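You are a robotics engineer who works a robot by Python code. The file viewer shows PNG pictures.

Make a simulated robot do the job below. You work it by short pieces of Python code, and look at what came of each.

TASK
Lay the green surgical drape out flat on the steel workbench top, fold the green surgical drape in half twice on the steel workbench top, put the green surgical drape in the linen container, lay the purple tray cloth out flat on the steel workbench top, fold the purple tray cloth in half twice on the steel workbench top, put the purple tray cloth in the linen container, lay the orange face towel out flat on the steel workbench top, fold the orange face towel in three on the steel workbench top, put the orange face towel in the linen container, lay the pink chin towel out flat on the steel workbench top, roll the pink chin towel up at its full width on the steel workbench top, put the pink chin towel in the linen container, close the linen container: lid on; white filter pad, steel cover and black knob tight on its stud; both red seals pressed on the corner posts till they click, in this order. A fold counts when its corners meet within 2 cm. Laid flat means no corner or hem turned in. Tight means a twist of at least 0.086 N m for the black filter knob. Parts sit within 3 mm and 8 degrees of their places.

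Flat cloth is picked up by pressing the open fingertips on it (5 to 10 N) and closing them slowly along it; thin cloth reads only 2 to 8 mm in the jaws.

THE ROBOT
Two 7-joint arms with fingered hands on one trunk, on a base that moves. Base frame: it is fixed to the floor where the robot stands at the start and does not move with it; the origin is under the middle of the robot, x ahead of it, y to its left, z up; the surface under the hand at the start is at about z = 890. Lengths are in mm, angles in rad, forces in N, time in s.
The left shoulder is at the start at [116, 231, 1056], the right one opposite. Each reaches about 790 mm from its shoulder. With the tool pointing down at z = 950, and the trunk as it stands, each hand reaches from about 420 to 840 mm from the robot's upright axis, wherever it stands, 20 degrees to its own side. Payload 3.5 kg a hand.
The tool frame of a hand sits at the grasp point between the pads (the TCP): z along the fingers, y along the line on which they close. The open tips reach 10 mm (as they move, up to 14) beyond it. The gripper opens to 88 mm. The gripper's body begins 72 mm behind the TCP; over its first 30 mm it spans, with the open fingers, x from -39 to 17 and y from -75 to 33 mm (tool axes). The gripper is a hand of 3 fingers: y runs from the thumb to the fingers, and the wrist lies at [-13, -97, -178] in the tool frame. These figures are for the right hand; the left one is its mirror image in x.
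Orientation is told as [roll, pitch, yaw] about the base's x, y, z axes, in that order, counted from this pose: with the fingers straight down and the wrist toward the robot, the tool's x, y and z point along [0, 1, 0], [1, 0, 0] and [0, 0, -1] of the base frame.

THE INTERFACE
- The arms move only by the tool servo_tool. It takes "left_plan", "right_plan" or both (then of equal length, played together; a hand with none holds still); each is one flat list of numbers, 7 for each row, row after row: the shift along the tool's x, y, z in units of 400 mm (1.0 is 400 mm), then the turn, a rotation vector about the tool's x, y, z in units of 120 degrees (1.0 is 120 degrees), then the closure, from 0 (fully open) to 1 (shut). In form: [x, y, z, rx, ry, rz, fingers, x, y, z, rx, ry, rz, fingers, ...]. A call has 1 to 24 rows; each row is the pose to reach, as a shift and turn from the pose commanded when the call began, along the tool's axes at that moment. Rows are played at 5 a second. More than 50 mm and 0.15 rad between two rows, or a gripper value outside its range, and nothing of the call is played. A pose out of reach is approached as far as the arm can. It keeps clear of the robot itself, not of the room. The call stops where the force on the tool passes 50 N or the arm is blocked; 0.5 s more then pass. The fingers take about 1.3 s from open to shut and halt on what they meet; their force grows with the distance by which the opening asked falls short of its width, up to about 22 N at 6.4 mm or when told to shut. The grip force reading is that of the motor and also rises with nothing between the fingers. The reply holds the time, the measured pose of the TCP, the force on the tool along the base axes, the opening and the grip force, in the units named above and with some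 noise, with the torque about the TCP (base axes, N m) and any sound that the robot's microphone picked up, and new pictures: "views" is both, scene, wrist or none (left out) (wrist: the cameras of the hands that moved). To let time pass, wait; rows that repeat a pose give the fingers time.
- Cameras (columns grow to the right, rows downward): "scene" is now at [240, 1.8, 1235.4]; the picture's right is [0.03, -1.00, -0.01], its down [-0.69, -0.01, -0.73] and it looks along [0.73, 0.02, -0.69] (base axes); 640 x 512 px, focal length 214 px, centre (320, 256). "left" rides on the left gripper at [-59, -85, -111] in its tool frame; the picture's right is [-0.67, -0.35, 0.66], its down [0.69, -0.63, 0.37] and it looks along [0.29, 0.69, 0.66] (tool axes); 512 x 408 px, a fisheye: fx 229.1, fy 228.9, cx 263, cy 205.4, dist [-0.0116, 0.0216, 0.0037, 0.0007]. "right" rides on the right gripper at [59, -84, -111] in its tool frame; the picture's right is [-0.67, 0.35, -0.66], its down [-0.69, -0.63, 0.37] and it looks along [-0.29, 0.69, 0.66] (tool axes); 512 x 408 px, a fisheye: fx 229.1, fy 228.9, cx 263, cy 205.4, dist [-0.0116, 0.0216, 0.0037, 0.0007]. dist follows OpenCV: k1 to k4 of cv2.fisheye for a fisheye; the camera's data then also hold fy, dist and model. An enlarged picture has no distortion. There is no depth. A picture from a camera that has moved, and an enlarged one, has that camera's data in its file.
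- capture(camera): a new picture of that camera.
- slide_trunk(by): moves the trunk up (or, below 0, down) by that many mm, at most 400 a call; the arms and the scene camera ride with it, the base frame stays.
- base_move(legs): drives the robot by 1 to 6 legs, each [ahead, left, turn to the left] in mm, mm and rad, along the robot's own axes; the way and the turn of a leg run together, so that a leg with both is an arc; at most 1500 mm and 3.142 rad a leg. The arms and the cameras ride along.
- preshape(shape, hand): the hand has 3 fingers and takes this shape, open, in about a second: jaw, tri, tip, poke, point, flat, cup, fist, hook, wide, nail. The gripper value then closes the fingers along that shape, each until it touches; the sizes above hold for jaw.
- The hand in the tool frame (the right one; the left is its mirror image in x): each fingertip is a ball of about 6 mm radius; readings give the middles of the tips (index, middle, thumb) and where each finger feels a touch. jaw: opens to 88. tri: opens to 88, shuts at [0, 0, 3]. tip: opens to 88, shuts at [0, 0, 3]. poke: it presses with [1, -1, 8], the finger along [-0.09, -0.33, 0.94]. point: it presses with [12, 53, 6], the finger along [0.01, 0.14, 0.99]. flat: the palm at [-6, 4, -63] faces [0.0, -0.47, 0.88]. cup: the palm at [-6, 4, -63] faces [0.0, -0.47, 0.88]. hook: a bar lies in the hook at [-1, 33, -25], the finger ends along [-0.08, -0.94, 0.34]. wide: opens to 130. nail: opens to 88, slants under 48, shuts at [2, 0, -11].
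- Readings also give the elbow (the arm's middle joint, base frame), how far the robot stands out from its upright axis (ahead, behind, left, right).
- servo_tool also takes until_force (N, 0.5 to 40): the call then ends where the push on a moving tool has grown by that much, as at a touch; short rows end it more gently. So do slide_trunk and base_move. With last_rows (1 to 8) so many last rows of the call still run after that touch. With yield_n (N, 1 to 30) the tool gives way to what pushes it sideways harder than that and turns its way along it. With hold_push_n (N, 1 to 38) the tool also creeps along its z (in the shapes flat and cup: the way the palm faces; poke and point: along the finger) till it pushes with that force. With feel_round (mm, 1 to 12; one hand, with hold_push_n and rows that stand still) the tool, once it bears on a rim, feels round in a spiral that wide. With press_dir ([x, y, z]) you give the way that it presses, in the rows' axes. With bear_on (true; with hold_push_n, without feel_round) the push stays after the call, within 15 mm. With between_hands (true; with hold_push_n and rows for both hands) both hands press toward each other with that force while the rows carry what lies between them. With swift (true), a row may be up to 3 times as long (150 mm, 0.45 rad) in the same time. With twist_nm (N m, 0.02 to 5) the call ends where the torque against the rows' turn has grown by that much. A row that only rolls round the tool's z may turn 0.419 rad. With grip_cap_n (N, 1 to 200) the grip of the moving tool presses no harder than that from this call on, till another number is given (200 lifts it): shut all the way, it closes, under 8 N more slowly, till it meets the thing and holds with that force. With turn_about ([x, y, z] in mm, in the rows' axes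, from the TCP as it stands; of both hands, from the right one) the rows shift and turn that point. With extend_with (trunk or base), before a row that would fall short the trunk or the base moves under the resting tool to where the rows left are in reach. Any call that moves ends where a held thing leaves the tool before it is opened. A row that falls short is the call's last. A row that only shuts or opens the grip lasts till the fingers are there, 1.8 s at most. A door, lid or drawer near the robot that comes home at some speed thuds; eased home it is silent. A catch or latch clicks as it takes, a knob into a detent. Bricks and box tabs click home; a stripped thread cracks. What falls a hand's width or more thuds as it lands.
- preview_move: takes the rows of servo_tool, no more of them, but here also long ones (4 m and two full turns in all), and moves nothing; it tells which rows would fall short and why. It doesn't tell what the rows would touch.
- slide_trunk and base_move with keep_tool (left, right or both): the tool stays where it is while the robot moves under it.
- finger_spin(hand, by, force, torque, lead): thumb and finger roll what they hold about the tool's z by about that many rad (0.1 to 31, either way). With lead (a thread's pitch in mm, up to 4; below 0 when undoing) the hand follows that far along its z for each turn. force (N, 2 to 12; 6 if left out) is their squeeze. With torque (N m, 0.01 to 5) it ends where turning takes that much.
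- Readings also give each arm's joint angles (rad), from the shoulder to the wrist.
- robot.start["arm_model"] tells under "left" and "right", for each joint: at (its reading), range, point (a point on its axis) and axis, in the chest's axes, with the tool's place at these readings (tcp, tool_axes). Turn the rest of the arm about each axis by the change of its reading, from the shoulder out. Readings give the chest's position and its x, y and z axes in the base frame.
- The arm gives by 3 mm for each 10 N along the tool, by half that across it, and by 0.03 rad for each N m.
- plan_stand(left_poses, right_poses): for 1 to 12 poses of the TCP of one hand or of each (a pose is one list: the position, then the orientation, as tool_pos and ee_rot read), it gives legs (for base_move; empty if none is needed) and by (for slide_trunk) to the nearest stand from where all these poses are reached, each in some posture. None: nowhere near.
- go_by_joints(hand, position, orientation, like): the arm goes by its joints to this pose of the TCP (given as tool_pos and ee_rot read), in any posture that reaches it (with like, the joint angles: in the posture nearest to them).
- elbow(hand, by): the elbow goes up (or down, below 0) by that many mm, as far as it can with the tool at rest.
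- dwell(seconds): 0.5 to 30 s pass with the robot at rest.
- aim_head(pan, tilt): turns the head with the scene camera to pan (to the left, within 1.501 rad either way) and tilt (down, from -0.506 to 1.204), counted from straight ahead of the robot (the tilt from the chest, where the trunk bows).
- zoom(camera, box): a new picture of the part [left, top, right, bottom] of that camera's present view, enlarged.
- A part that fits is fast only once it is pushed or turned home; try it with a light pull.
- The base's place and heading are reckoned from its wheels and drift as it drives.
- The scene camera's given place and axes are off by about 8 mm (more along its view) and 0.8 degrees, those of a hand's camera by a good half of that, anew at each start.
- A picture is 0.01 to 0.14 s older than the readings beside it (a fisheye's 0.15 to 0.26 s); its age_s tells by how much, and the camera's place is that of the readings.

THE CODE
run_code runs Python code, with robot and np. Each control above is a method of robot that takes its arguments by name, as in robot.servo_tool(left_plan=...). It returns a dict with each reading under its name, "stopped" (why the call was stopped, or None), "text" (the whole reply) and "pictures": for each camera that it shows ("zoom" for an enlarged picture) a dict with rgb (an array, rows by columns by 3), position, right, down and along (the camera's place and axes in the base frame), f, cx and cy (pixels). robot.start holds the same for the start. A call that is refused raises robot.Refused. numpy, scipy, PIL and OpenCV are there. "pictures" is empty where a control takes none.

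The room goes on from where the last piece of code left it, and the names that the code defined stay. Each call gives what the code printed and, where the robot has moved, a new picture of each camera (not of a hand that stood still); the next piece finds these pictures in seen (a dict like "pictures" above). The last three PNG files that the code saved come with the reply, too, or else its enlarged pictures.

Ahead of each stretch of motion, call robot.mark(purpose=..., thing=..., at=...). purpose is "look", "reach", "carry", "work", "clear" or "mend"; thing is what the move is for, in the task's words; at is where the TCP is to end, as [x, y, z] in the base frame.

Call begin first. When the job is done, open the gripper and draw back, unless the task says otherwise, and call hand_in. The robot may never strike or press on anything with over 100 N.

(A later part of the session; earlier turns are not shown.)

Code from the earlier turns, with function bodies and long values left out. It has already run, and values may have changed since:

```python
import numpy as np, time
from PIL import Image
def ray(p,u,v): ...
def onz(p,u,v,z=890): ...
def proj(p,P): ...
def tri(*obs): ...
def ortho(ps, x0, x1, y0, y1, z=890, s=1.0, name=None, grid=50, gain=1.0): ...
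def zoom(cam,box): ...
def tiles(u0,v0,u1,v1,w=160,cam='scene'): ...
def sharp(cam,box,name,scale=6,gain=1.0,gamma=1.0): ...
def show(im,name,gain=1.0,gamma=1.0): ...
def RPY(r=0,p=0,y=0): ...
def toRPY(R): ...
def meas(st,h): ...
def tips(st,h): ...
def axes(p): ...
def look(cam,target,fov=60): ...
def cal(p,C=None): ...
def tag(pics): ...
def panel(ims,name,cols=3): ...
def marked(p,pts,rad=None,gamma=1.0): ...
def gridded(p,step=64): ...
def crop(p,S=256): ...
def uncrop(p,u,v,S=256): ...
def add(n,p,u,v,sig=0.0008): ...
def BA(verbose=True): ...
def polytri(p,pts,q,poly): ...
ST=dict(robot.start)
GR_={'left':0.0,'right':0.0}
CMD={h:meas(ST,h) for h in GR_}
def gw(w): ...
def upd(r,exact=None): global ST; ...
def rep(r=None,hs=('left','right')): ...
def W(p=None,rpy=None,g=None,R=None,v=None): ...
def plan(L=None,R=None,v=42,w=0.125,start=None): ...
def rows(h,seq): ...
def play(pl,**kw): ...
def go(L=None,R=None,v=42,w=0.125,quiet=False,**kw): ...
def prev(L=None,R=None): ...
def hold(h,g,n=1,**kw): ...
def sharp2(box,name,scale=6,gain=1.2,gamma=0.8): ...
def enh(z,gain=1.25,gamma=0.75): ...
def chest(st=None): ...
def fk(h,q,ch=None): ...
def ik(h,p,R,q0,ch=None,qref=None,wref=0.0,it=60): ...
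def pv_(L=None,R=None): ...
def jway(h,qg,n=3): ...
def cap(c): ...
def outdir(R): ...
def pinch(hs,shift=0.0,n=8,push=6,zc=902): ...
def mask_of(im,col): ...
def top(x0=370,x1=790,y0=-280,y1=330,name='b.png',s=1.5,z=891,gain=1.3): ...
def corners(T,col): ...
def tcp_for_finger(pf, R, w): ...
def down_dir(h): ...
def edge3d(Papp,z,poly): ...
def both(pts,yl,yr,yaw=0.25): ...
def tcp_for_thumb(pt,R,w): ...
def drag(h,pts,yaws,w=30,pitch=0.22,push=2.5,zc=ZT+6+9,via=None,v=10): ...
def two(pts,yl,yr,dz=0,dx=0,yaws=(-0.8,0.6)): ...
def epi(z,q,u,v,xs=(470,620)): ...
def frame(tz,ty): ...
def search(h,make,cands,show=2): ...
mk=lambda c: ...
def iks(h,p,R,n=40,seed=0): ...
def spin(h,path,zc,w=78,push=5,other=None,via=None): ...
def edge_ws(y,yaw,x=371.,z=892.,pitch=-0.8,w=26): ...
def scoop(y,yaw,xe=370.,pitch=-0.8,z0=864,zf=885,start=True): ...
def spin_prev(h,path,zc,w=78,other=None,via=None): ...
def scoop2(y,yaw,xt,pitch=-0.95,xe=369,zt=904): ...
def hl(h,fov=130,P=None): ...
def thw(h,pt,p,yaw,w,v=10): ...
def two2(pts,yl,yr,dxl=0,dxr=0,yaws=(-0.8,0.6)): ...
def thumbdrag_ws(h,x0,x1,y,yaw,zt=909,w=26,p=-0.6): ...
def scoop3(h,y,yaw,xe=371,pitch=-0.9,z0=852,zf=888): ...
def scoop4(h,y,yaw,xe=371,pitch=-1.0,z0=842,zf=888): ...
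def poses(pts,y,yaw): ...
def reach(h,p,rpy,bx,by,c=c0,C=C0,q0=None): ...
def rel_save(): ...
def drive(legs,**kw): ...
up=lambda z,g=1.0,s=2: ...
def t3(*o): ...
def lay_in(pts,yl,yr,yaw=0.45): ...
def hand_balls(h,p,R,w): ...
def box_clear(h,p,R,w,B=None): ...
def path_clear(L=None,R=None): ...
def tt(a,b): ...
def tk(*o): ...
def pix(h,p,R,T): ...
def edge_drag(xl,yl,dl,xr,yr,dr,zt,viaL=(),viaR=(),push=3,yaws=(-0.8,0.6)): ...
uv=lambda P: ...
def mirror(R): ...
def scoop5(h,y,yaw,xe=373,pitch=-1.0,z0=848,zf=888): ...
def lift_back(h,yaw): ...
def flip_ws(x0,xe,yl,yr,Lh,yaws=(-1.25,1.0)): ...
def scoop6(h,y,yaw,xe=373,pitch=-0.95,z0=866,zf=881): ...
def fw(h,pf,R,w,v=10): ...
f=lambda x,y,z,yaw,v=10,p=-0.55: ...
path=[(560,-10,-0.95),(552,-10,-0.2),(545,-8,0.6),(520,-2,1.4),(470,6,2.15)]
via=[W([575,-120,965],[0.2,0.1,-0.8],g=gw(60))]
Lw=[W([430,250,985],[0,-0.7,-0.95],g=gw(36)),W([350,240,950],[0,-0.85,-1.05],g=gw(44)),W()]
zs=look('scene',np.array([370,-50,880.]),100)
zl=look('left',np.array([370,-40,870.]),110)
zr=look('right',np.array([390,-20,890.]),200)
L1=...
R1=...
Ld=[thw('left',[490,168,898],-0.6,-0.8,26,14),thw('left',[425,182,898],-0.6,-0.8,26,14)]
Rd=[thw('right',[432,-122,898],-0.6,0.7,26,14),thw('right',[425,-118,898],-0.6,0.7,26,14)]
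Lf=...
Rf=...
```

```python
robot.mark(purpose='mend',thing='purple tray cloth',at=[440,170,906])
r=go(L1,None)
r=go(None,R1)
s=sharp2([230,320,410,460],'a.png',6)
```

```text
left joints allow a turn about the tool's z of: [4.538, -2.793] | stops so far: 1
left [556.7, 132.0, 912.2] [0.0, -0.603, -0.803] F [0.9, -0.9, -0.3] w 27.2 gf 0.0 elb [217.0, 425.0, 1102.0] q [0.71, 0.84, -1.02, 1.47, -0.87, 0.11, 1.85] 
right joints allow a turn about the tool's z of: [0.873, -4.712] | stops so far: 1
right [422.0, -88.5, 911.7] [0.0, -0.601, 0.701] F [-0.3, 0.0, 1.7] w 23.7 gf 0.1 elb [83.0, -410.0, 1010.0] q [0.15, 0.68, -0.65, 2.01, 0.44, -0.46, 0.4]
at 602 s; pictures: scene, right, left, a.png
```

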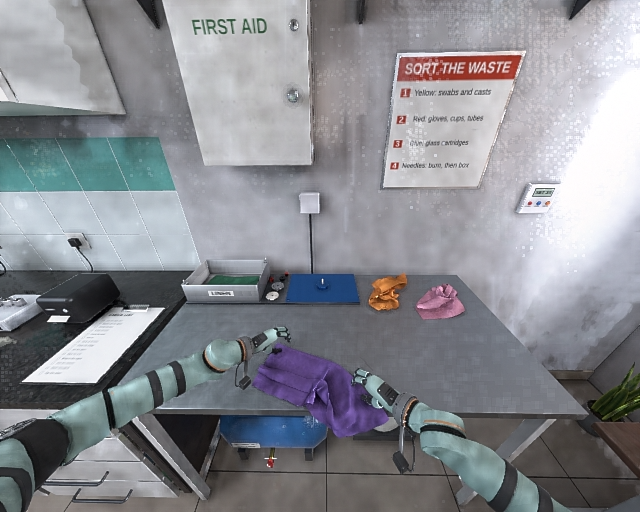

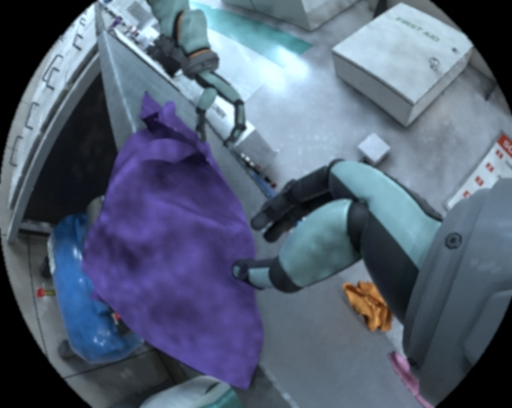

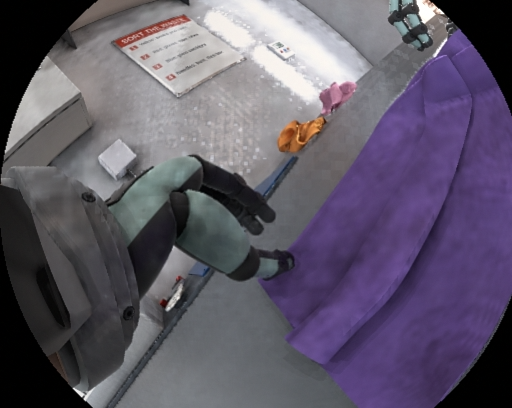

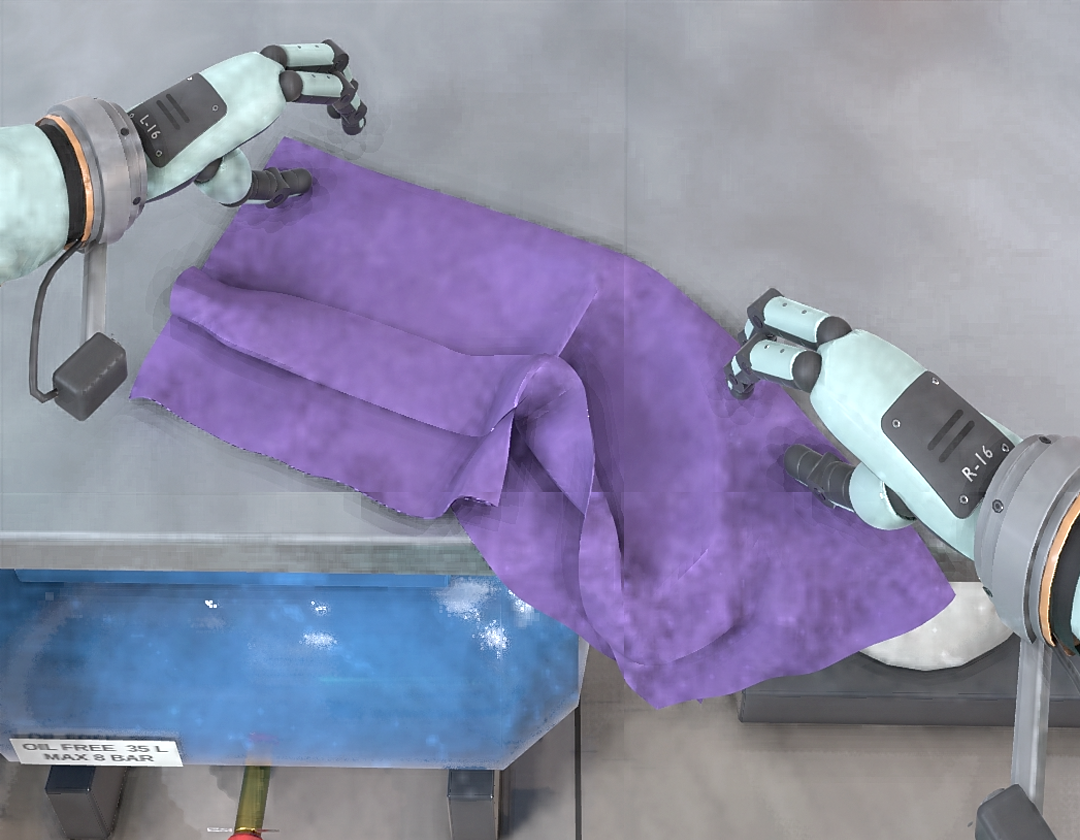

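```python
def pdrag(L,R,push=3,v=14,n0=3,w=0.125):
    pl=plan(L,R,v=v,w=w)
    for h in pl: pl[h]=[(CMD[h][0],CMD[h][1],GR_[h])]*n0+pl[h]
    r=play(pl,hold_push_n=push,press_dir=down_dir(list(pl)[-1]));rep(r,list(pl));return r
Ld=[thw('left',[495,168,898],-0.6,-0.8,26,14),thw('left',[418,182,898],-0.6,-0.8,26,14)]
Rd=[thw('right',[425,-120,898],-0.6,0.7,26,14),thw('right',[420,-118,898],-0.6,0.7,26,14)]
r=pdrag(Ld,Rd)
s=sharp2([220,340,410,480],'a.png',6)
```

```text
left joints allow a turn about the tool's z of: [4.189, -2.618] | right joints allow a turn about the tool's z of: [0.873, -4.538] | stops so far: 1
left [429.1, 170.7, 911.2] [0.001, -0.601, -0.805] F [0.7, -1.3, 4.9] w 26.6 gf 0.1 elb [120.0, 492.0, 1116.0] q [0.36, 1.11, -0.92, 1.93, -0.82, -0.05, 1.79] 
right [430.5, -110.7, 910.9] [0.0, -0.601, 0.701] F [-0.3, -0.1, 4.8] w 24.1 gf 0.1 elb [87.0, -429.0, 1027.0] q [0.17, 0.74, -0.65, 1.99, 0.48, -0.4, 0.4]
at 606 s; pictures: scene, right, left, a.png
```

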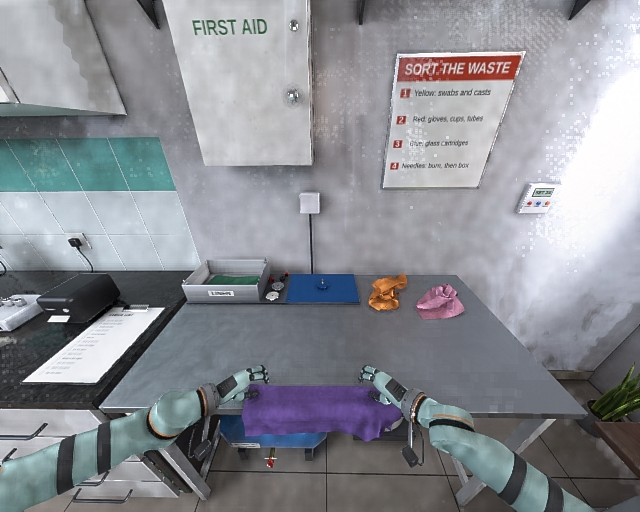

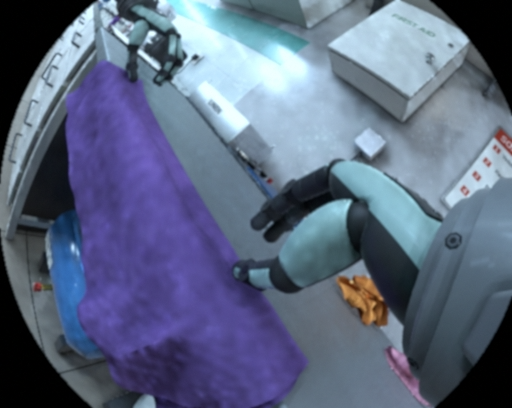

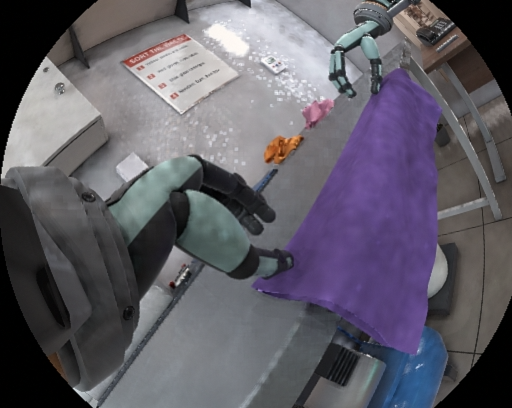

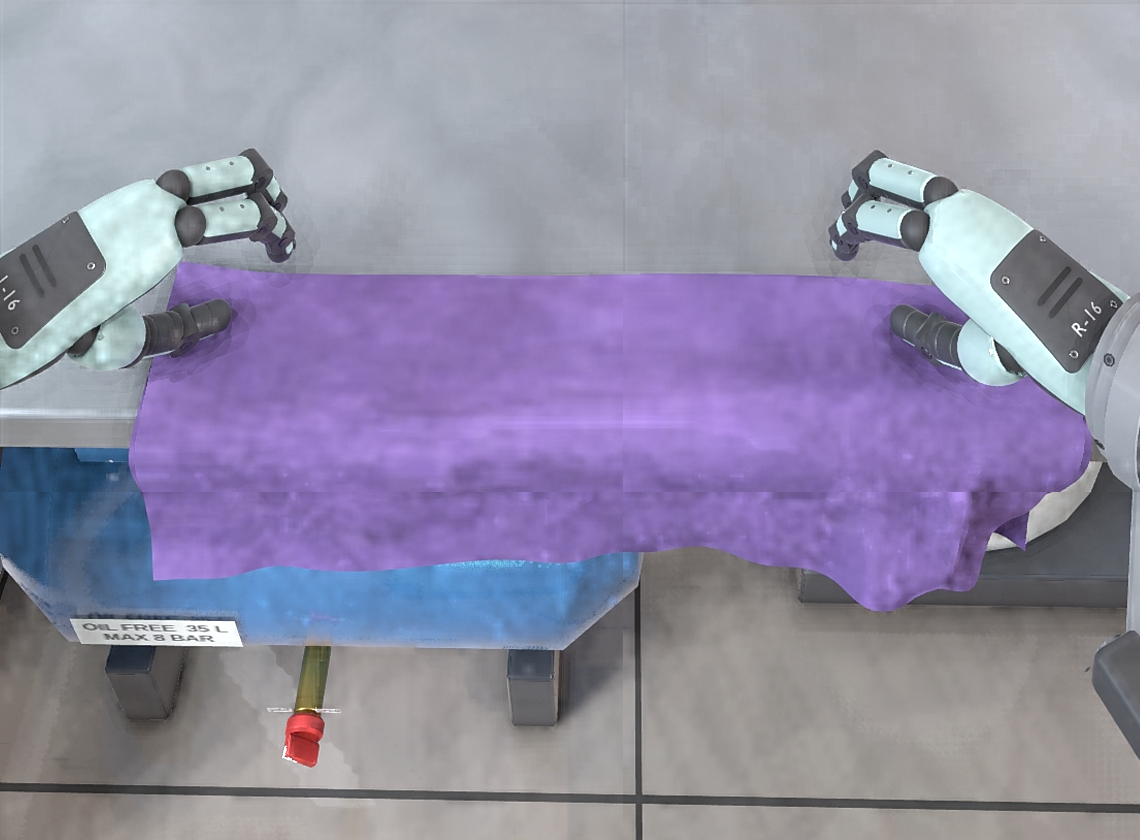

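```python
Ld=[thw('left',[470,200,898],-0.6,-0.8,26,14),thw('left',[552,212,898],-0.6,-0.75,26,14)]
Rd=[thw('right',[470,-101,898],-0.6,0.7,26,14),thw('right',[552,-89,898],-0.6,0.7,26,14)]
print(pv_(Ld,Rd))
r=pdrag(Ld,Rd,n0=1)
T=top(380,640,-220,290,'a.png',s=3,z=893,gain=1.5)
```

```text
(True, 11, 'every row is in reach')
left joints allow a turn about the tool's z of: [4.538, -3.142] | right joints allow a turn about the tool's z of: [0.873, -4.887] | stops so far: 1
left [562.5, 203.6, 911.9] [0.0, -0.6, -0.748] F [-1.0, -0.7, 1.7] w 26.2 gf 0.1 elb [188.0, 445.0, 1099.0] q [0.6, 0.9, -0.85, 1.42, -0.81, 0.26, 1.67] 
right [561.4, -77.3, 911.3] [0.0, -0.601, 0.701] F [0.0, 0.4, 0.3] w 26.0 gf 0.1 elb [210.0, -386.0, 1060.0] q [0.62, 0.65, -0.85, 1.49, 0.65, -0.25, 0.35]
at 609 s; pictures: scene, right, left, a.png
```

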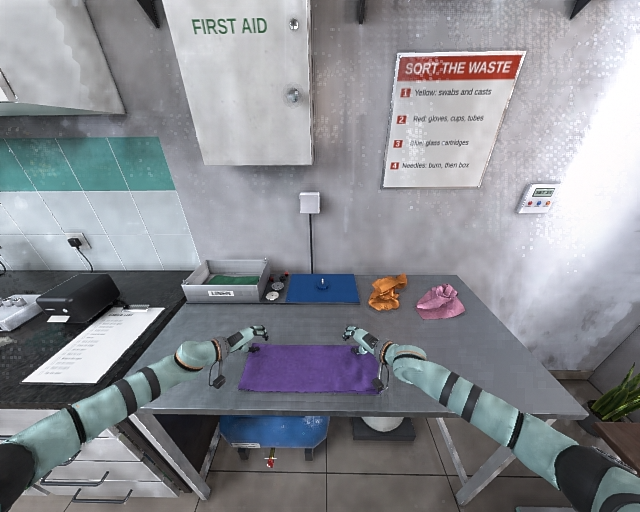

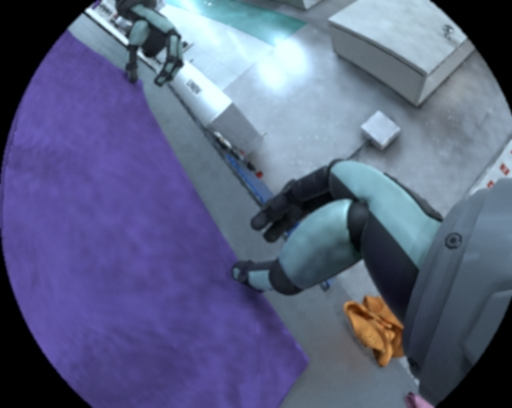

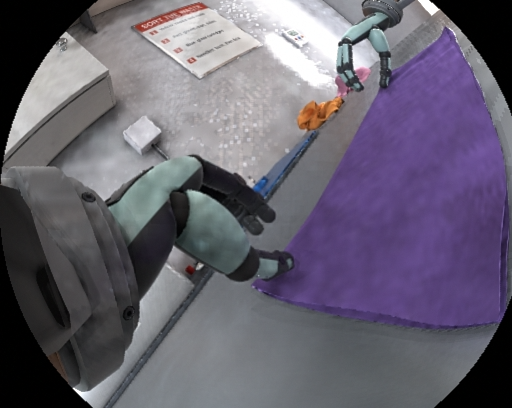

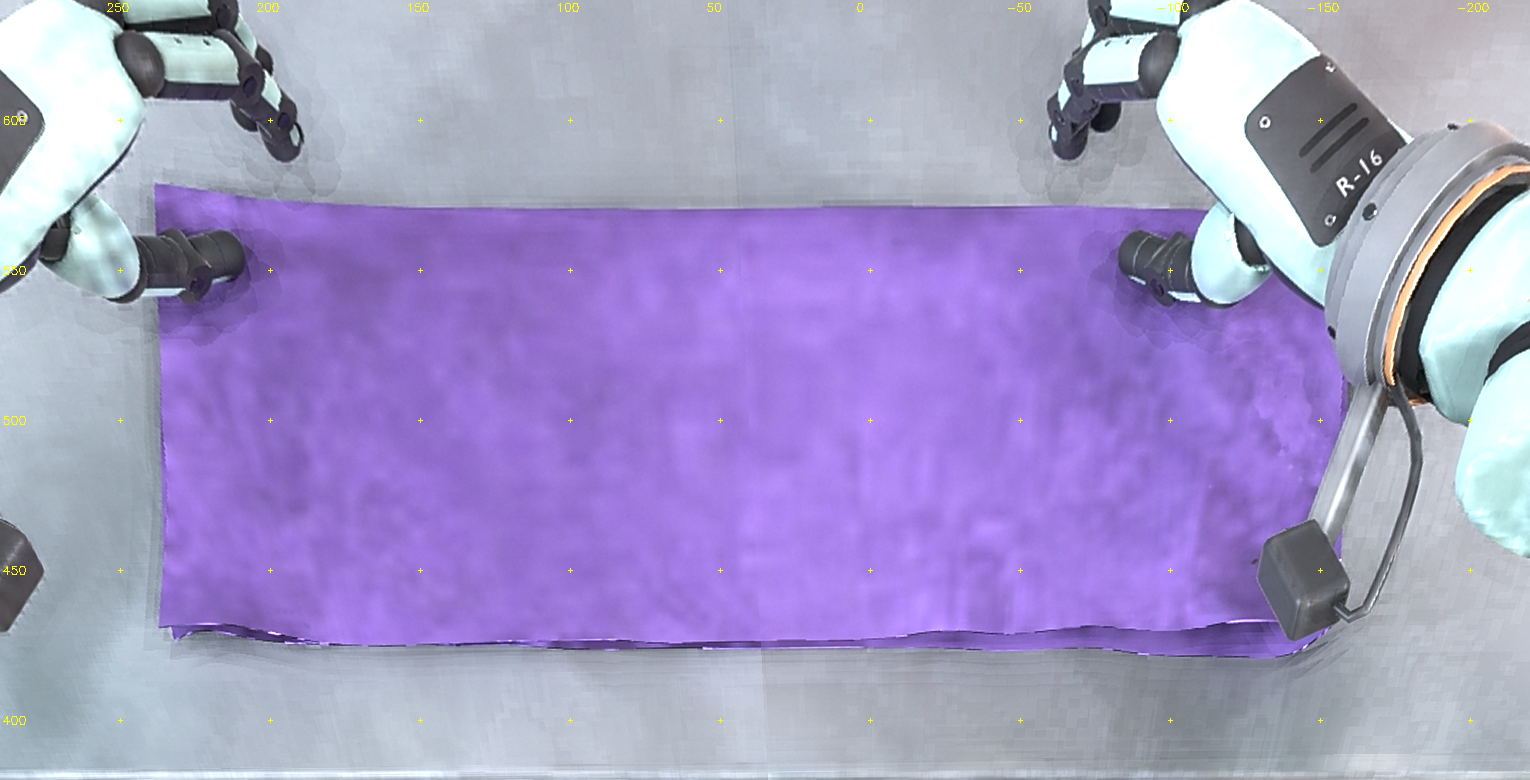

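```python
robot.mark(purpose='reach',thing='purple tray cloth',at=[510,145,935])
L=[thw('left',[550,209,916],-0.6,-0.75,26,14),thw('left',[500,155,924],-0.6,-0.7,26,28)]
R=[thw('right',[550,-89,916],-0.6,0.7,26,14),thw('right',[500,-75,924],-0.6,0.7,26,28)]
r=go(L,R)
T=top(380,640,-220,290,'a.png',s=3,z=893,gain=1.5)
zl=look('left',np.array([430,-150,893.]),70);zs=look('scene',np.array([430,-150,893.]),40)
panel([up(zs,0.7,1.5),up(zl,0.6,1.5)],'b.png',2)
```

```text
left joints allow a turn about the tool's z of: [4.538, -2.618] | right joints allow a turn about the tool's z of: [0.873, -4.887] | stops so far: 1
left [510.3, 145.1, 937.5] [-0.004, -0.594, -0.696] F [0.4, 0.8, 0.9] w 26.2 gf 0.2 elb [204.0, 467.0, 1152.0] q [0.78, 1.06, -1.24, 1.8, -0.57, -0.27, 1.92] 
right [512.4, -67.6, 936.1] [0.0, -0.601, 0.701] F [0.0, 0.5, -0.6] w 25.7 gf 0.1 elb [174.0, -390.0, 1035.0] q [0.46, 0.63, -0.72, 1.77, 0.56, -0.47, 0.44]
at 611 s; pictures: scene, right, left, a.png, b.png
```

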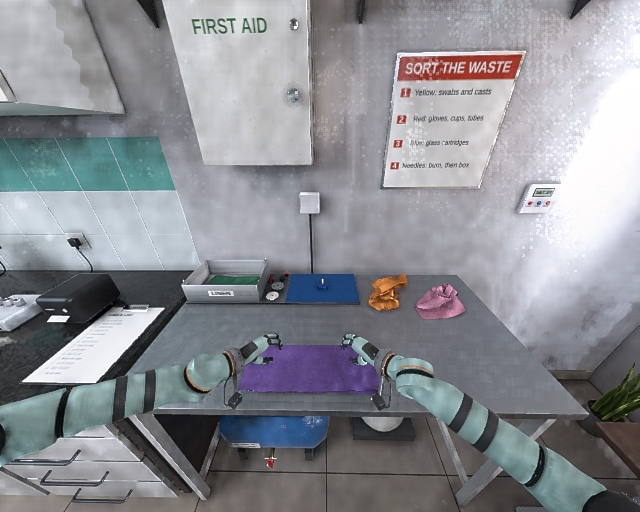

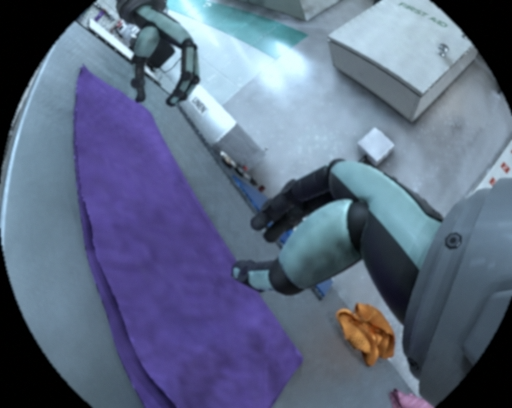

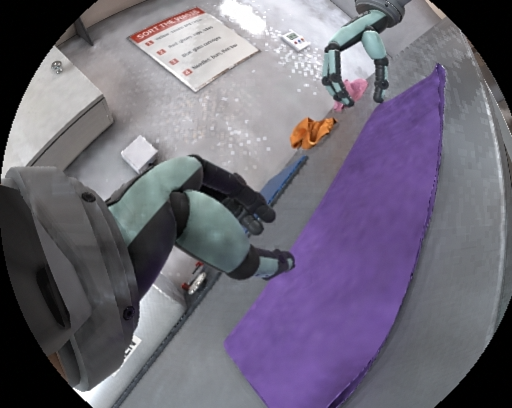

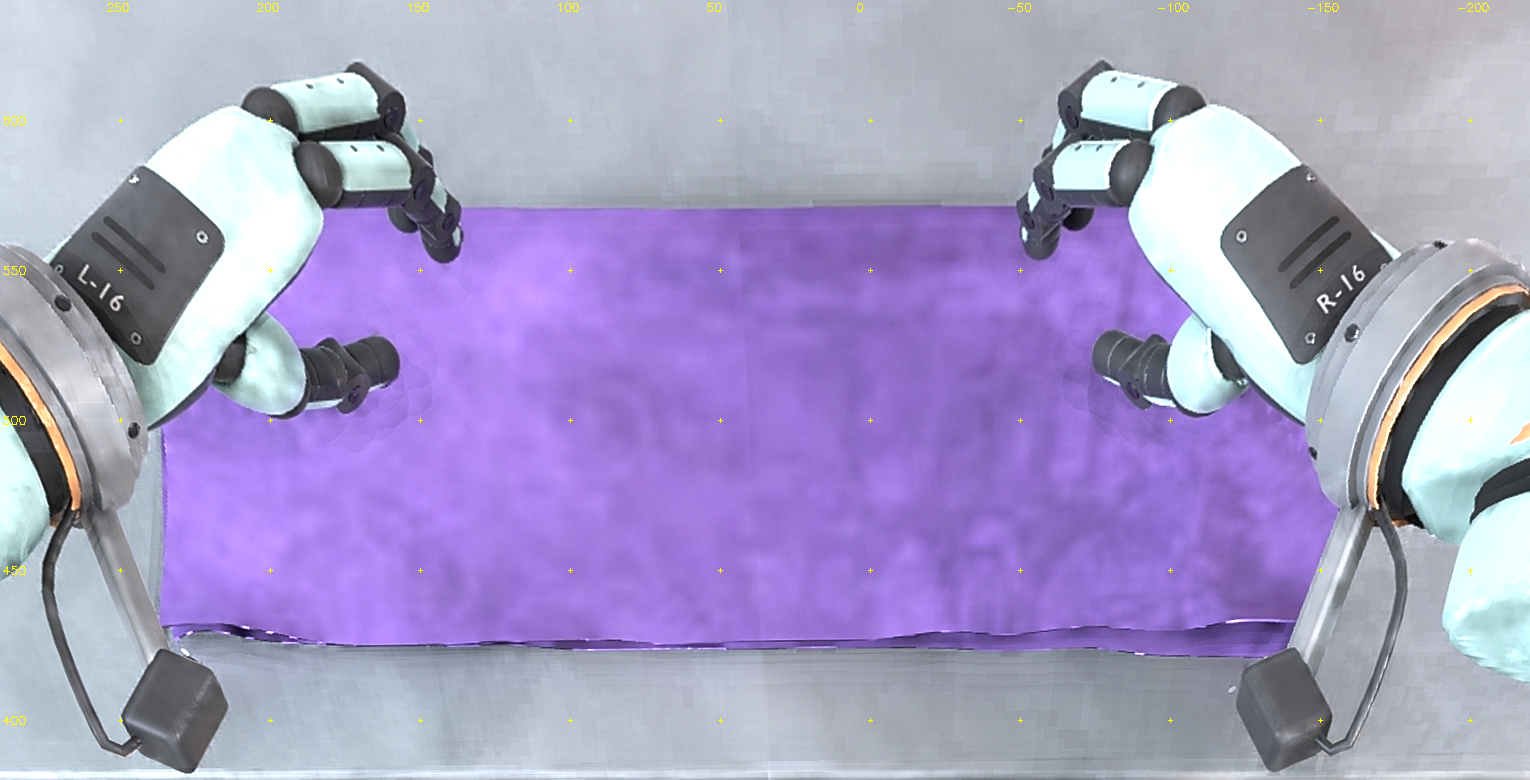

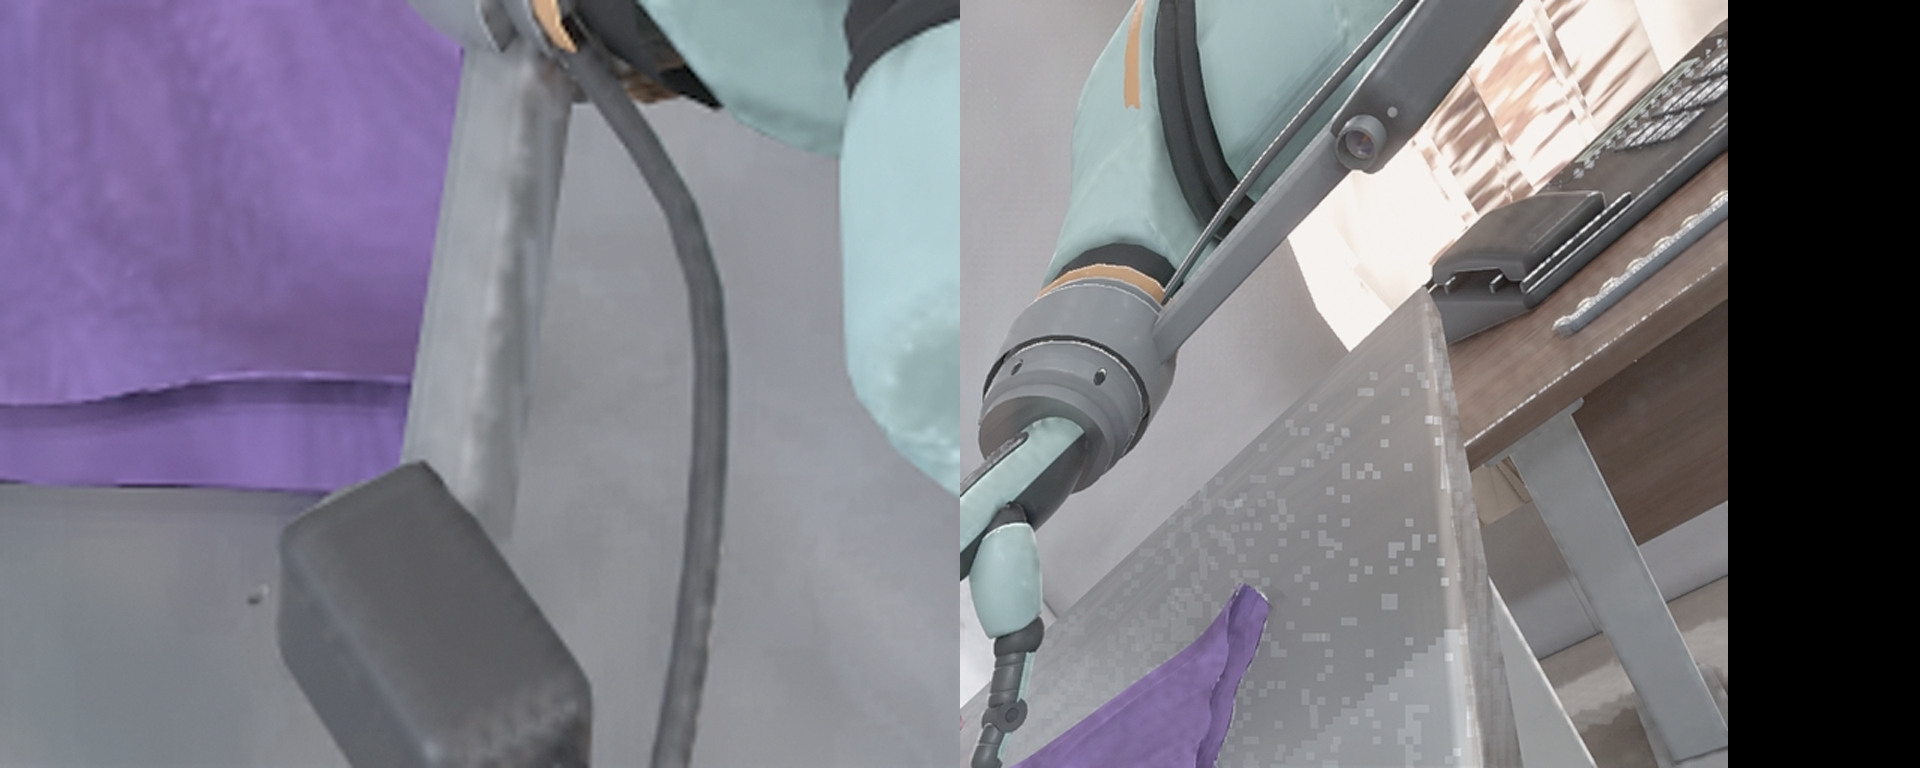

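```python
def rot2(cs,ths,a,yl,yr,z=898,v=14):
    L=[];R=[]
    for c,t,a1,a2 in zip(cs,ths,yl,yr):
        d=a*np.array([np.sin(t),np.cos(t)])
        L.append(thw('left',[c[0]+d[0],c[1]+d[1],z],-0.6,a1,26,v));R.append(thw('right',[c[0]-d[0],c[1]-d[1],z],-0.6,a2,26,v))
    return L,R
L0=[thw('left',[500,155,897.5],-0.6,-0.7,26,10)];R0=[thw('right',[500,-75,897.5],-0.6,0.7,26,10)]
Ld,Rd=rot2([(522,36),(538,30),(545,22),(547,14),(549,8),(553,4)],np.radians([15,30,45,60,75,90]),115.5,[-0.7,-0.66,-0.6,-0.55,-0.5,-0.5],[0.7]*6,z=897.5)
print(pv_(L0+Ld,R0+Rd))
robot.mark(purpose='work',thing='purple tray cloth',at=[680,0,911])
if pv_(L0+Ld,R0+Rd)[0]:
    go(L0,R0,quiet=True)
    r=pdrag(Ld,Rd)
    T=top(330,790,-150,150,'a.png',s=3,z=893,gain=1.5)
```

```text
Traceback (most recent call last):
  File "code217", line 8, in <module>
    Ld,Rd=rot2([(522,36),(538,30),(545,22),(547,14),(549,8),(553,4)],np.radians([15,30,45,60,75,90]),115.5,[-0.7,-0.66,-0.6,-0.55,-0.5,-0.5],[0.7]*6,z=897.5)
          ~~~~^^^^^^^^^^^^^^^^^^^^^^^^^^^^^^^^^^^^^^^^^^^^^^^^^^^^^^^^^^^^^^^^^^^^^^^^^^^^^^^^^^^^^^^^^^^^^^^^^^^^^^^^^^^^^^^^^^^^^^^^^^^^^^^^^^^^^^^^^^^^^^^
  File "code217", line 5, in rot2
    L.append(thw('left',[c[0]+d[0],c[1]+d[1],z],-0.6,a1,26,v));R.append(thw('right',[c[0]-d[0],c[1]-d[1],z],-0.6,a2,26,v))
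             ~~~^^^^^^^^^^^^^^^^^^^^^^^^^^^^^^^^^^^^^^^^^^^^^
  File "code121", line 2, in thw
    R=RPY(0,p,yaw);return W(tcp_for_thumb(pt,R,w),R=R,g=gw(w),v=v)
  File "code4", line 3, in RPY
    def RPY(r=0,p=0,y=0): return Rot.from_euler('xyz',[r,p,y]).as_matrix()@R0
                                 ~~~~~~~~~~~~~~~~~~~~~~~~~~~~~~~~~~~~~~~~~^~~
ValueError: matmul: Input operand 1 has a mismatch in its core dimension 0, with gufunc signature (n?,k),(k,m?)->(n?,m?) (size 1 is different from 3)
at 611 s; pictures: none, as the robot has not moved
```

```python
R0=np.array([[0,1,0],[1,0,0],[0,0,-1.]])
import types
used=set()
def names(co):
    o=set(co.co_names)
    for c in co.co_consts:
        if isinstance(c,types.CodeType): o|=names(c)
    return o
for n,f in list(globals().items()):
    if isinstance(f,types.FunctionType) and f.__code__.co_filename.startswith('code'): used|=names(f.__code__)
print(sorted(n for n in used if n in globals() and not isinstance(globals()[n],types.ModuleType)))
print(toRPY(CMD['left'][1]),ST['left_ee_rot'])
La=[thw('left',[500,155,897.5],-0.6,-0.7,26,10)];Ra=[thw('right',[500,-75,897.5],-0.6,0.7,26,10)]
Ld,Rd=rot2([(522,36),(538,30),(545,22),(547,14),(549,8),(553,4)],np.radians([15,30,45,60,75,90]),115.5,[-0.7,-0.66,-0.6,-0.55,-0.5,-0.5],[0.7]*6,z=897.5)
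ok=pv_(La+Ld,Ra+Rd);print(ok)
robot.mark(purpose='work',thing='purple tray cloth',at=[680,0,911])
if ok[0]:
    go(La,Ra,quiet=True)
    r=pdrag(Ld,Rd)
    T=top(330,790,-150,150,'a.png',s=3,z=893,gain=1.5)
```

```text
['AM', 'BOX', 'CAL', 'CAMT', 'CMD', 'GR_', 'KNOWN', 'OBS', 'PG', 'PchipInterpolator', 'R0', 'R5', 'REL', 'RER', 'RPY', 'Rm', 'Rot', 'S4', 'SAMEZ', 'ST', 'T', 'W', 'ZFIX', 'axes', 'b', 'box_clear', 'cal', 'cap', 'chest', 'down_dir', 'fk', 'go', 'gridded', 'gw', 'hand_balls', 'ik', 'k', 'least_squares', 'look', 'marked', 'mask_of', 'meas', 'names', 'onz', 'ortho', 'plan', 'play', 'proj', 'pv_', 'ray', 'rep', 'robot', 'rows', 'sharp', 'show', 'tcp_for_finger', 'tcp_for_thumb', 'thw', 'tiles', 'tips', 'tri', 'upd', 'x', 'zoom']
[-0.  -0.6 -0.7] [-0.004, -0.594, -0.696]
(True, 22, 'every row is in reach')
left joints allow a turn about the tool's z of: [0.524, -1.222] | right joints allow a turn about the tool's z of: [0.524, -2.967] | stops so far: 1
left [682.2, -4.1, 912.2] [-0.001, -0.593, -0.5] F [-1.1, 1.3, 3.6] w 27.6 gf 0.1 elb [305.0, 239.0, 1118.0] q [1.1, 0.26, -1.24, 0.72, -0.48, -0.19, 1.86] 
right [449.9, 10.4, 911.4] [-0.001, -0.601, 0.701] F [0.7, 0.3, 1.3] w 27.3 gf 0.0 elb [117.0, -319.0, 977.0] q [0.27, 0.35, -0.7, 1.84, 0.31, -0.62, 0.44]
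at 618 s; pictures: scene, right, left, a.png
```

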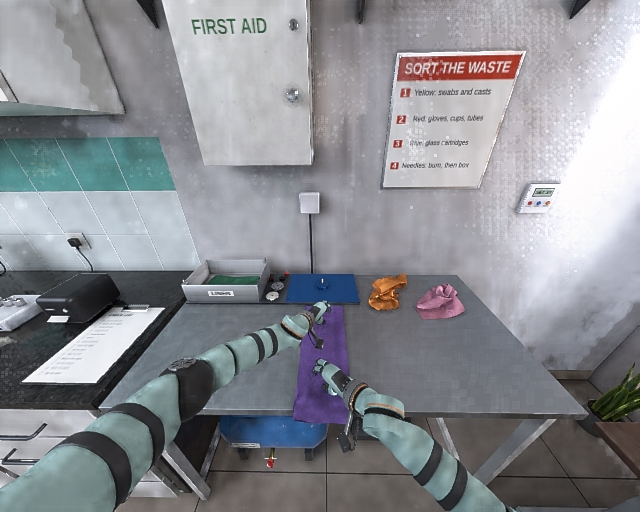

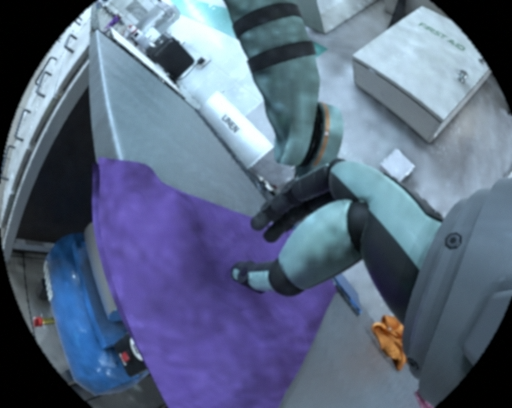

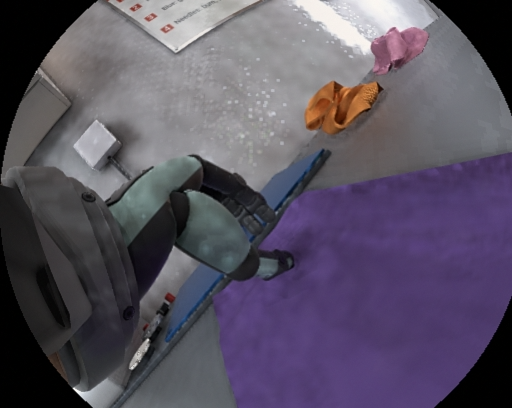

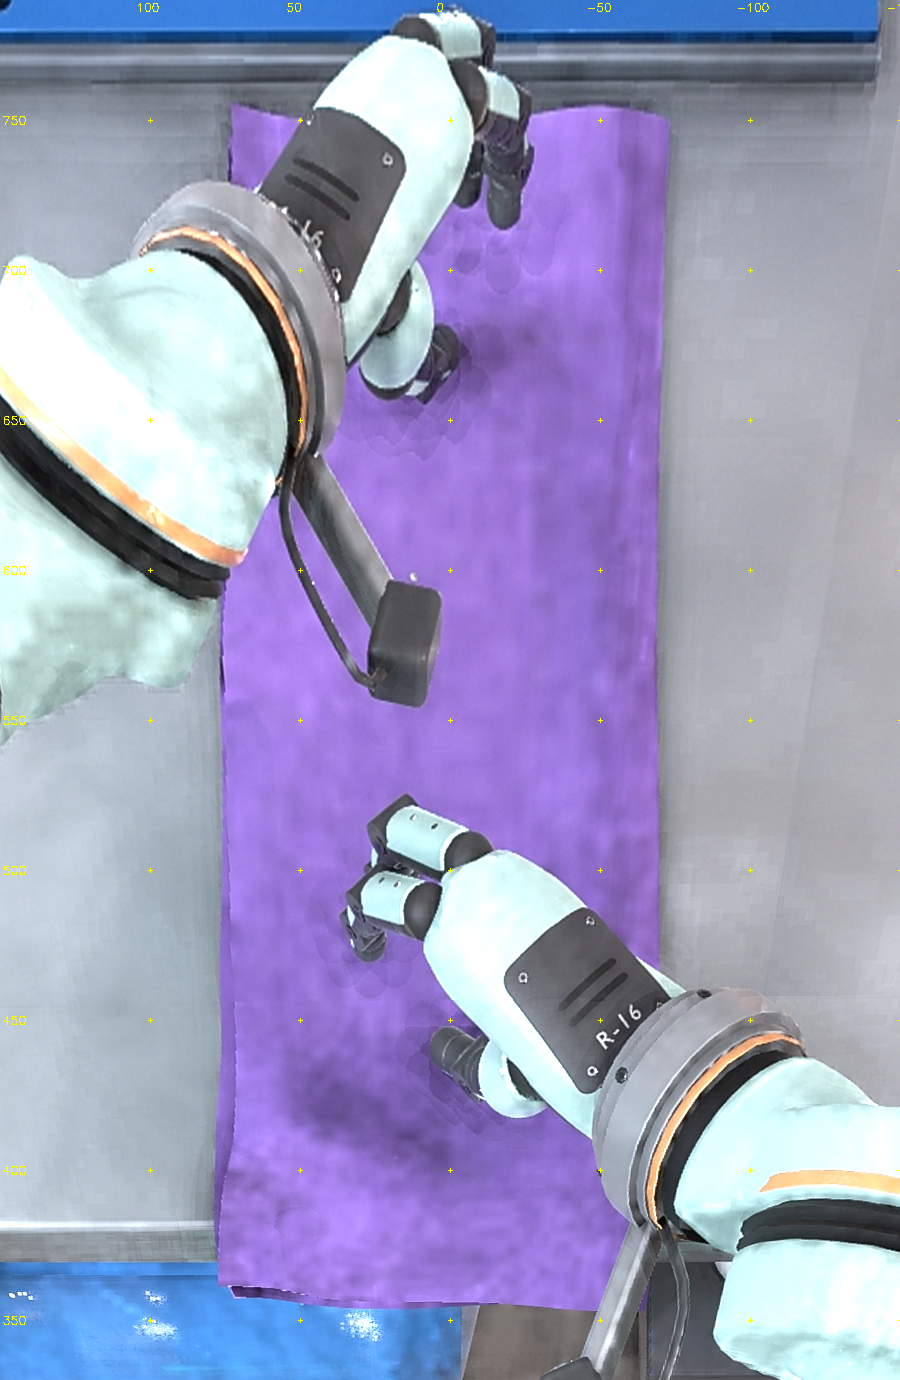

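```python
def scoop7(h,y,yaw,xe=373,pitch=-0.95,z0=868,zf=882,w0=46):
    t=np.tan(yaw)*0.3
    f=lambda x,z,w,p=pitch,v=12:thw(h,[x,y+(x-xe)*t,z],p,yaw,w,v)
    return [f(xe-38,z0+38,40,pitch+0.1,30),f(xe-33,z0+1,w0,v=18),f(xe,z0,w0),f(xe-1,zf,26)]
Lw=[thw('left',[662,8,922],-0.6,-0.5,26,22),thw('left',[520,70,965],-0.7,-0.8,30),thw('left',[390,85,945],-0.8,-1.0,36)]+scoop7('left',56,-1.0)
Rw=[thw('right',[436,-2,920],-0.6,0.7,26,22),thw('right',[400,-45,940],-0.7,0.85,30),thw('right',[365,-66,930],-0.8,0.95,36)]+scoop7('right',-53,1.0)
ok=pv_(Lw,Rw);print(ok)
robot.mark(purpose='reach',thing='purple tray cloth',at=Lw[-1]['p'].round().tolist())
if ok[0]:
    r=go(Lw,Rw)
    zl=hl('left',150);zr=hl('right',150);zs=look('scene',np.array([380,0,890.]),90)
    panel([up(zl,0.7,1.25),up(zs,0.8,1),up(zr,0.7,1.25)],'a.png',3)
```

```text
(True, 41, 'every row is in reach')
left joints allow a turn about the tool's z of: [3.491, -1.92] | right joints allow a turn about the tool's z of: [1.047, -2.793] | stops so far: 1
left [375.9, 48.2, 897.6] [0.009, -0.947, -1.005] F [-0.1, -0.2, 0.5] w 31.9 gf 1.1 elb [35.0, 368.0, 977.0] q [-0.0, 0.49, -0.55, 1.78, -1.04, 0.51, 1.16] 
right [376.9, -45.6, 898.1] [0.013, -0.947, 0.992] F [-0.6, -0.7, 0.1] w 26.1 gf 0.0 elb [104.0, -428.0, 1026.0] q [0.25, 0.76, -0.95, 1.79, 0.29, 0.35, 0.13]
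at 628 s; pictures: scene, right, left, a.png
```

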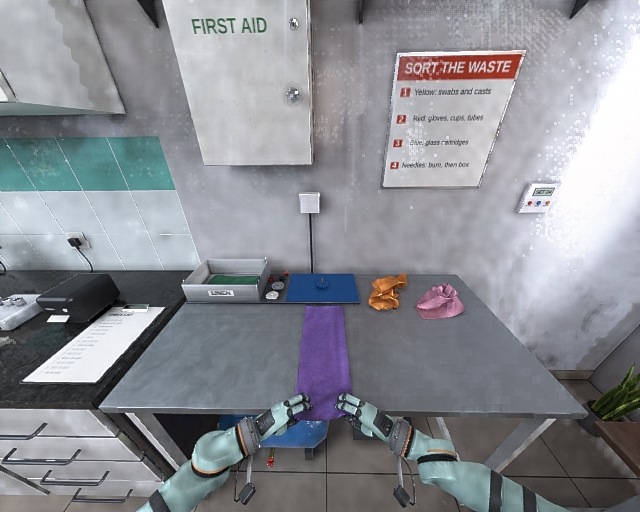

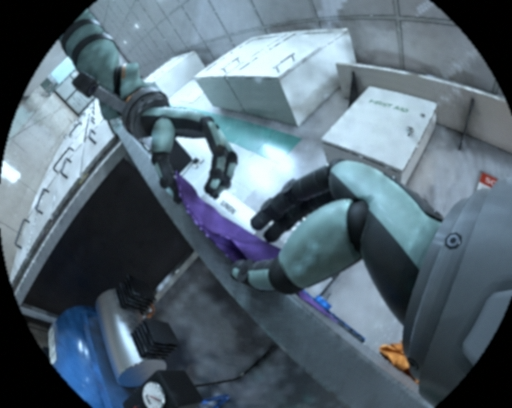

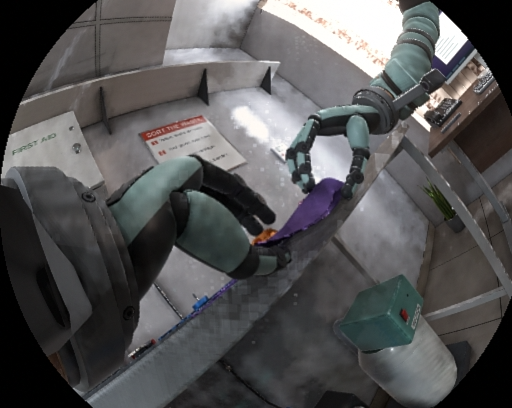

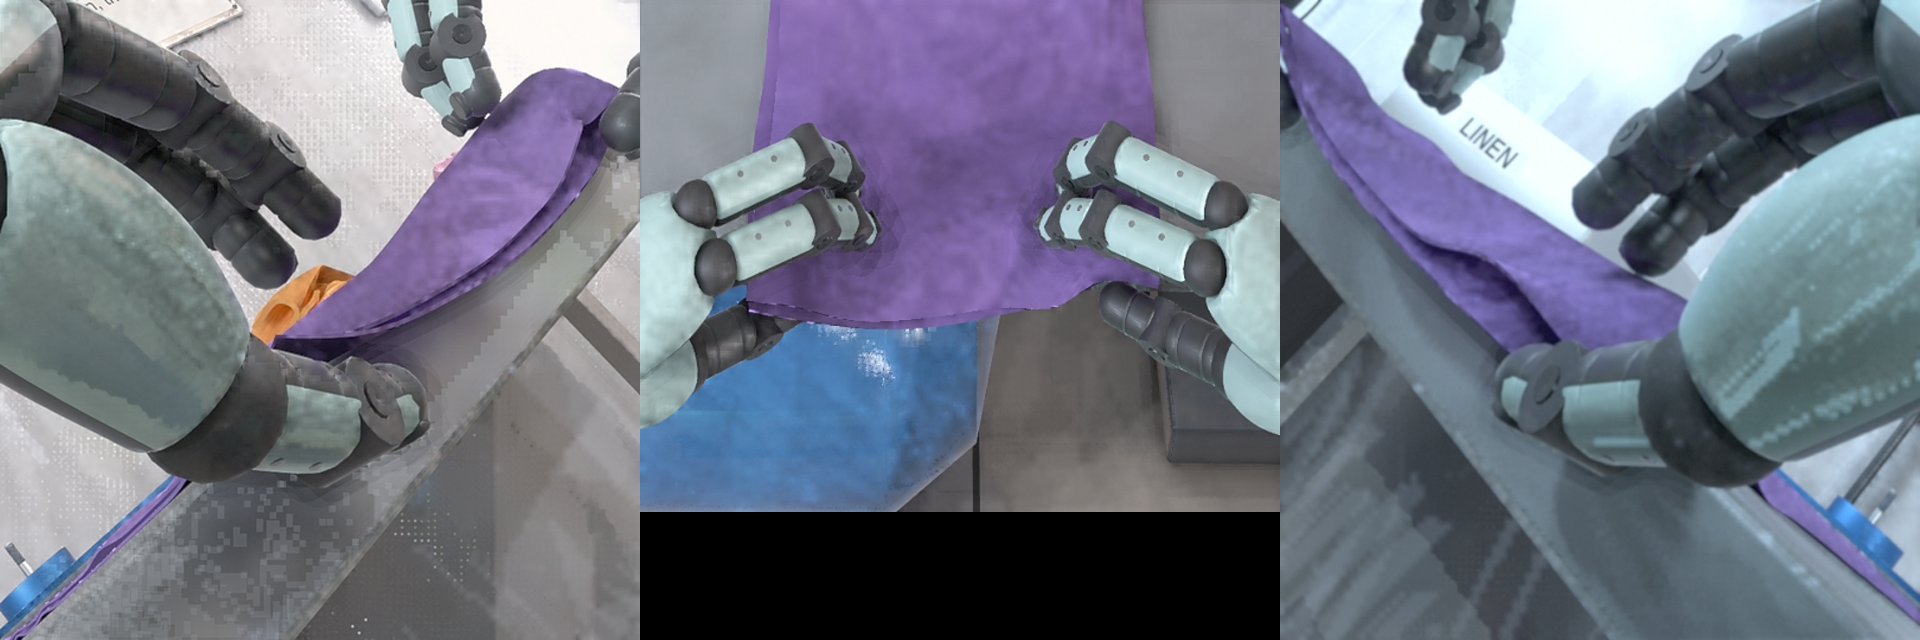

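```python
print(tips(ST,'left'),tips(ST,'right'))
zs=look('scene',np.array([372,-50,890.]),40);zl=look('left',np.array([372,-50,890.]),60);zr=look('right',np.array([372,-50,890.]),90)
panel([up(zl,0.7,1.25),up(zs,0.8,1),up(zr,0.7,1.25)],'a.png',3)
T=top(330,790,-150,150,'b.png',s=3,z=891,gain=1.5)
```

```text
[[380.2  32.4 913.2]
 [391.2  40.8 913.4]
 [370.3  57.7 878. ]] [[380.1 -31.5 912. ]
 [392.5 -38.3 912.9]
 [371.5 -52.6 881.9]]
at 628 s; pictures: a.png, b.png
```

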